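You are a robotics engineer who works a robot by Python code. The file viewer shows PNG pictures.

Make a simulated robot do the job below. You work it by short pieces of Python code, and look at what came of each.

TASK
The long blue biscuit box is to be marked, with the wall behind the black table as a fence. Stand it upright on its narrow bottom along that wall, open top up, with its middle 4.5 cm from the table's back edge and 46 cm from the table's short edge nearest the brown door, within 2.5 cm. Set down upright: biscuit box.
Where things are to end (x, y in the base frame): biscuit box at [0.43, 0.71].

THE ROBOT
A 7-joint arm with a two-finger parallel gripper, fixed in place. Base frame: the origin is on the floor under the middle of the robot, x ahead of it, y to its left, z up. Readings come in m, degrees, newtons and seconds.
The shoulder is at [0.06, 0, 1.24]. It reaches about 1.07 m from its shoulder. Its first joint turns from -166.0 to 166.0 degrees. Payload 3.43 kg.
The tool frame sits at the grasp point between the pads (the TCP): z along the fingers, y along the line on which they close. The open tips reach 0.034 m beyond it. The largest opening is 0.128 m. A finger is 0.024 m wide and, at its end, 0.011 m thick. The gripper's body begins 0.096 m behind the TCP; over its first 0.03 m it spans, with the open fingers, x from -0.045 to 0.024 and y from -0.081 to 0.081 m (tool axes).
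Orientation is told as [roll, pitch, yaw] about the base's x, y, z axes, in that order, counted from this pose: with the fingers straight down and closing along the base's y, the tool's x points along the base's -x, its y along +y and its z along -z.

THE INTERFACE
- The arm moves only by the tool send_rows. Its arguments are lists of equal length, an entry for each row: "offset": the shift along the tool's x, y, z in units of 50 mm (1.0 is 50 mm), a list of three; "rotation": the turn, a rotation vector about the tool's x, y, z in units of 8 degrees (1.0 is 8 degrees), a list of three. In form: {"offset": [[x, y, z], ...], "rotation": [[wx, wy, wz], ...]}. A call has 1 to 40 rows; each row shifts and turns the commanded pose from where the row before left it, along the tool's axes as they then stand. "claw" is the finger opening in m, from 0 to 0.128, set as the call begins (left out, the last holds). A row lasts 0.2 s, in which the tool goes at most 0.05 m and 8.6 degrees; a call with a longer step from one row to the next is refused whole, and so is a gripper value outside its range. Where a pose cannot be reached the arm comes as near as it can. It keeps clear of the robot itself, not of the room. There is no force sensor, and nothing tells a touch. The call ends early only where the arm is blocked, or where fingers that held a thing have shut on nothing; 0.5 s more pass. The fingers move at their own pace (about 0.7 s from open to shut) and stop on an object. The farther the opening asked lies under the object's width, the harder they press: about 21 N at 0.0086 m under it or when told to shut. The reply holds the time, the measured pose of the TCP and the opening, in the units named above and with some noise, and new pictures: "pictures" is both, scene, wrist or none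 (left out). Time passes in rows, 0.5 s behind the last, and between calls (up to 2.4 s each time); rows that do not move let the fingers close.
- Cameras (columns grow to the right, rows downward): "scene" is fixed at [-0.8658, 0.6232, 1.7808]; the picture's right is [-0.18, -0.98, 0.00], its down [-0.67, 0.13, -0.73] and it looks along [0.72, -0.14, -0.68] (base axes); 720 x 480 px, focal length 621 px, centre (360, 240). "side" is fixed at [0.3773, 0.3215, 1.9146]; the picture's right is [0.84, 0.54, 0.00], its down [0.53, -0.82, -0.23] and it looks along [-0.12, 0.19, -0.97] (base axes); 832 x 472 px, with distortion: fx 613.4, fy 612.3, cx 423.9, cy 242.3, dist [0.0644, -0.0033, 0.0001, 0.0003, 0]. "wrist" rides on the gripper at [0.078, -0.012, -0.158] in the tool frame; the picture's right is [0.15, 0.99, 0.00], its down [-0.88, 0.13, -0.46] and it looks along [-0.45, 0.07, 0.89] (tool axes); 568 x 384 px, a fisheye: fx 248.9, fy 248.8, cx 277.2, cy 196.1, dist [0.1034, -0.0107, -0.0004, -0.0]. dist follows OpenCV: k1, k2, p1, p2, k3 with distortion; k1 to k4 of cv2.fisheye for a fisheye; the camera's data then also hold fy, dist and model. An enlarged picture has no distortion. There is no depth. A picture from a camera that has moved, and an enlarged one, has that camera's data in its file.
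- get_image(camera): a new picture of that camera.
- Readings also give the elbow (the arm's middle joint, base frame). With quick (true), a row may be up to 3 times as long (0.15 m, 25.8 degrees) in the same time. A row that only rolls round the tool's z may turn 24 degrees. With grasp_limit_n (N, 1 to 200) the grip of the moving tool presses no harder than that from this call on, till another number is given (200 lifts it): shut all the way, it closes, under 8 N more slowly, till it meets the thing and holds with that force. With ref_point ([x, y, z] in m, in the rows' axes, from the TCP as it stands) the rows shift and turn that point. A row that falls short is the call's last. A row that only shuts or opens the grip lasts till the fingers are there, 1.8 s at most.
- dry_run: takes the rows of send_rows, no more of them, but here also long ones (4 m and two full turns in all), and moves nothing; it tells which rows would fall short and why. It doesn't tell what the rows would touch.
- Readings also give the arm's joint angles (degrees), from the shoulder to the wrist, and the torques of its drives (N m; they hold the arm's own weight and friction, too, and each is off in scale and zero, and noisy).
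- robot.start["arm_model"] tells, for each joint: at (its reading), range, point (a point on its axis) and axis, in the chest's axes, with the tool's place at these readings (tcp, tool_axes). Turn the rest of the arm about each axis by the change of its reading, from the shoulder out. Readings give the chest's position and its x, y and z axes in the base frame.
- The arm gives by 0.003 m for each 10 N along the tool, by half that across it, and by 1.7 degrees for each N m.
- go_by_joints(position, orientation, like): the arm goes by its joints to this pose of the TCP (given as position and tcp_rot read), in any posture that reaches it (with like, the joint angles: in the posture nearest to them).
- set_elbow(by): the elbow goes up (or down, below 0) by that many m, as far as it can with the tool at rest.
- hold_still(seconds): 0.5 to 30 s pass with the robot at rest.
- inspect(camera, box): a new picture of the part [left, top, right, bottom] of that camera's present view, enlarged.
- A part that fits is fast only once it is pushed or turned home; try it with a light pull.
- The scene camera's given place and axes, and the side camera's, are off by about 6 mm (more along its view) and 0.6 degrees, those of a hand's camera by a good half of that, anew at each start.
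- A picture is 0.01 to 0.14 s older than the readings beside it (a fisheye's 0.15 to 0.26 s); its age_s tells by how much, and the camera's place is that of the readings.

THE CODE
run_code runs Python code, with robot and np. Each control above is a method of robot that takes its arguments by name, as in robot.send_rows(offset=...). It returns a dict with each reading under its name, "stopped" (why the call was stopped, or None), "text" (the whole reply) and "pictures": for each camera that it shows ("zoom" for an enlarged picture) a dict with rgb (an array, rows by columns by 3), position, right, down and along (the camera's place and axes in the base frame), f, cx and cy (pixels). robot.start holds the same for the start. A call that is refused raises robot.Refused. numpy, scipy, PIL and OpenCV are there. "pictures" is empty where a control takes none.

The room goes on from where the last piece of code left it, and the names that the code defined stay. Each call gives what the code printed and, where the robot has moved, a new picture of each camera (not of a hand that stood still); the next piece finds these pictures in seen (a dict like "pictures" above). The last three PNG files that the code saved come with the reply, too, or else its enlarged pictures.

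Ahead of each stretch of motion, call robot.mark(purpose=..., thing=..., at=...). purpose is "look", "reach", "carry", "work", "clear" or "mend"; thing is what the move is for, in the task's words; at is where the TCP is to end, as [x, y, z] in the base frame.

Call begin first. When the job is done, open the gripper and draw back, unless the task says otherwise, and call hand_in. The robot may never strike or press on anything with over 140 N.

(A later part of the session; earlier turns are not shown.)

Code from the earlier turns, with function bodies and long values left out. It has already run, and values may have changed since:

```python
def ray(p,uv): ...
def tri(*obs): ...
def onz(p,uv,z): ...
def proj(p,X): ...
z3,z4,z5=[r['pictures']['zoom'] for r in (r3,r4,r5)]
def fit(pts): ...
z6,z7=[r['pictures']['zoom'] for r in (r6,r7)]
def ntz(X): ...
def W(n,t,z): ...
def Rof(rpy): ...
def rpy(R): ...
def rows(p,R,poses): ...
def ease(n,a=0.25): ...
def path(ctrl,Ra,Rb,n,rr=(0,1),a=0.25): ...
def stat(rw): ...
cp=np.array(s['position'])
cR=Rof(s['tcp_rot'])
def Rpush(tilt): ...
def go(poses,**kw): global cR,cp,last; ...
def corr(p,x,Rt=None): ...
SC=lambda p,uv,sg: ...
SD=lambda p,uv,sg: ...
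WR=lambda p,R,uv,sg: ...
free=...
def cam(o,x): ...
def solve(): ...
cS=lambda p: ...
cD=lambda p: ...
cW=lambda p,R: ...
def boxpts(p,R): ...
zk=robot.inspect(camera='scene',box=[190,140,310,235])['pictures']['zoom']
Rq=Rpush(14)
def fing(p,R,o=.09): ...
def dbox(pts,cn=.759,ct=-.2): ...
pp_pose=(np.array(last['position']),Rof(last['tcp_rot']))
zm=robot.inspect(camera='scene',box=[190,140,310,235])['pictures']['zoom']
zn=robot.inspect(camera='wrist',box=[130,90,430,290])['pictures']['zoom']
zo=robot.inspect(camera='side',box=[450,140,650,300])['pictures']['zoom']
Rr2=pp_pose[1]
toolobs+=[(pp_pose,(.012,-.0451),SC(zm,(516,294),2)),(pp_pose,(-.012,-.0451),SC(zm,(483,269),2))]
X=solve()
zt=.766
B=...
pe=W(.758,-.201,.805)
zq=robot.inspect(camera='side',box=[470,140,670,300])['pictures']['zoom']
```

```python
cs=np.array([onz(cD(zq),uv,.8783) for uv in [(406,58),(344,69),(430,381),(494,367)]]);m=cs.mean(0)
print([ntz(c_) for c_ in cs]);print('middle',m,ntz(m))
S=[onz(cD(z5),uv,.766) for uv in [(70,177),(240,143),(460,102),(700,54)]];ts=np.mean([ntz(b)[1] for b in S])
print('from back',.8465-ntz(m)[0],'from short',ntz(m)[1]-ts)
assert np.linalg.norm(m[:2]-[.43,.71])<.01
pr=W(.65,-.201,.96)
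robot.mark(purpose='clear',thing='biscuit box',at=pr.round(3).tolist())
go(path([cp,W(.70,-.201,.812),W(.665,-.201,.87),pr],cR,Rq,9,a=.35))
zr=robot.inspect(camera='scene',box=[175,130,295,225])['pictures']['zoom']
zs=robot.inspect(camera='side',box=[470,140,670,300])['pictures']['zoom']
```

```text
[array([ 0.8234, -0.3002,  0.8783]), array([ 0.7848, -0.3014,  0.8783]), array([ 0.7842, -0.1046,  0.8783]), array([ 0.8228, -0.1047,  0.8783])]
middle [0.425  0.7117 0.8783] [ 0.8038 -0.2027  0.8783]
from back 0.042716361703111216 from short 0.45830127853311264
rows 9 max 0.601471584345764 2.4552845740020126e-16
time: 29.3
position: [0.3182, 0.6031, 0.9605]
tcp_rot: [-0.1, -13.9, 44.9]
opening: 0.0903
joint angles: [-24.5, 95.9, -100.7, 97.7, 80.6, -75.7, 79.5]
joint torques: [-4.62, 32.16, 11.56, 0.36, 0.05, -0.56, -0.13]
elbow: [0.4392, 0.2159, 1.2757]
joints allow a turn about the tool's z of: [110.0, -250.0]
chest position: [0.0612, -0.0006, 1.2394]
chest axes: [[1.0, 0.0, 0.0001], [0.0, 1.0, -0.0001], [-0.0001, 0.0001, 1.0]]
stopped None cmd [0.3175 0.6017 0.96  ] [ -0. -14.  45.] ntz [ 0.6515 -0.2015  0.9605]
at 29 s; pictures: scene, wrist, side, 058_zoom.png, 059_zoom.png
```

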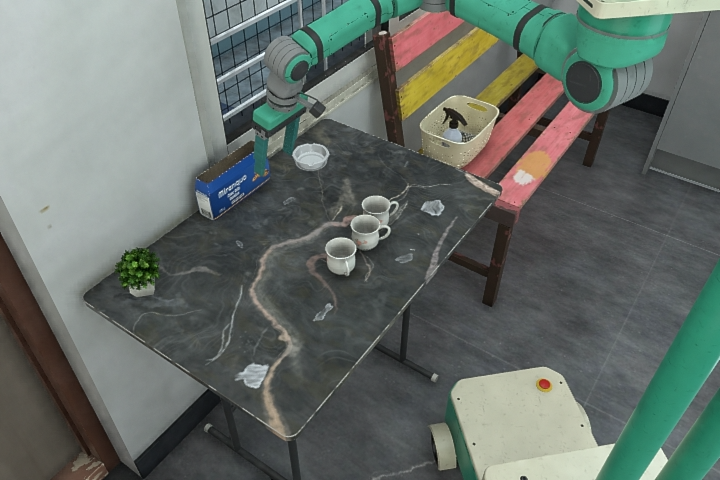

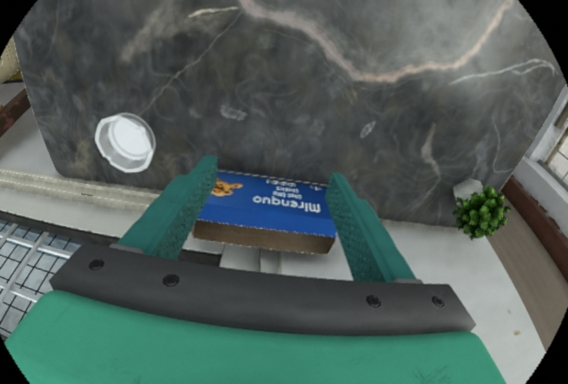

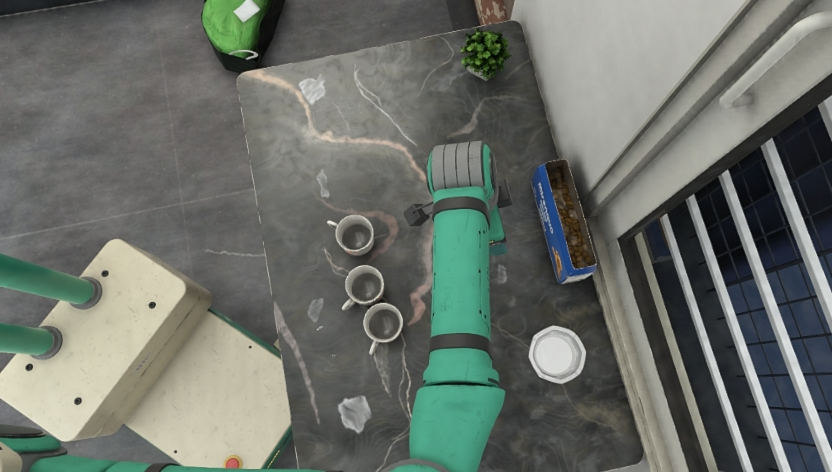

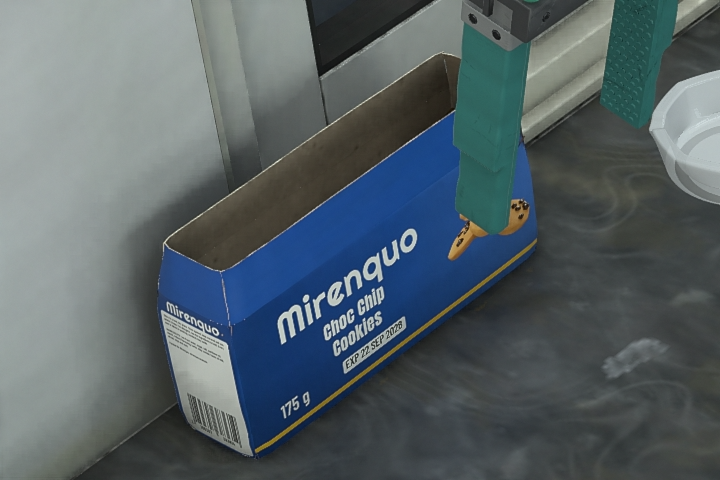

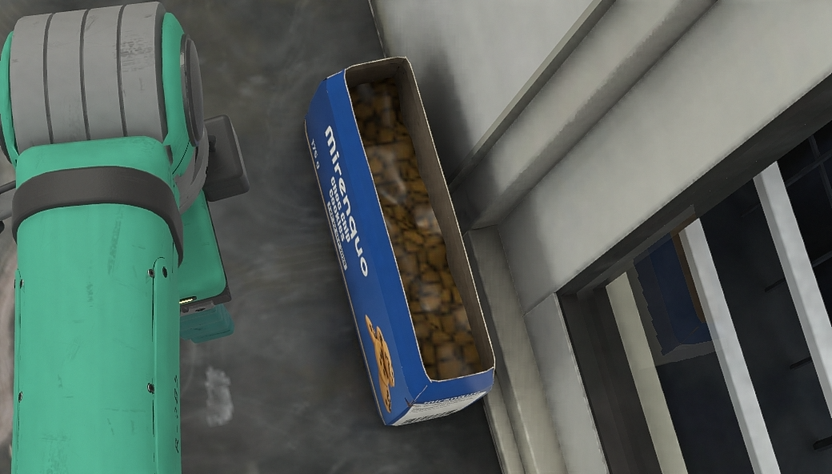

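Request:
hand_in()

```text
Handed in.
```

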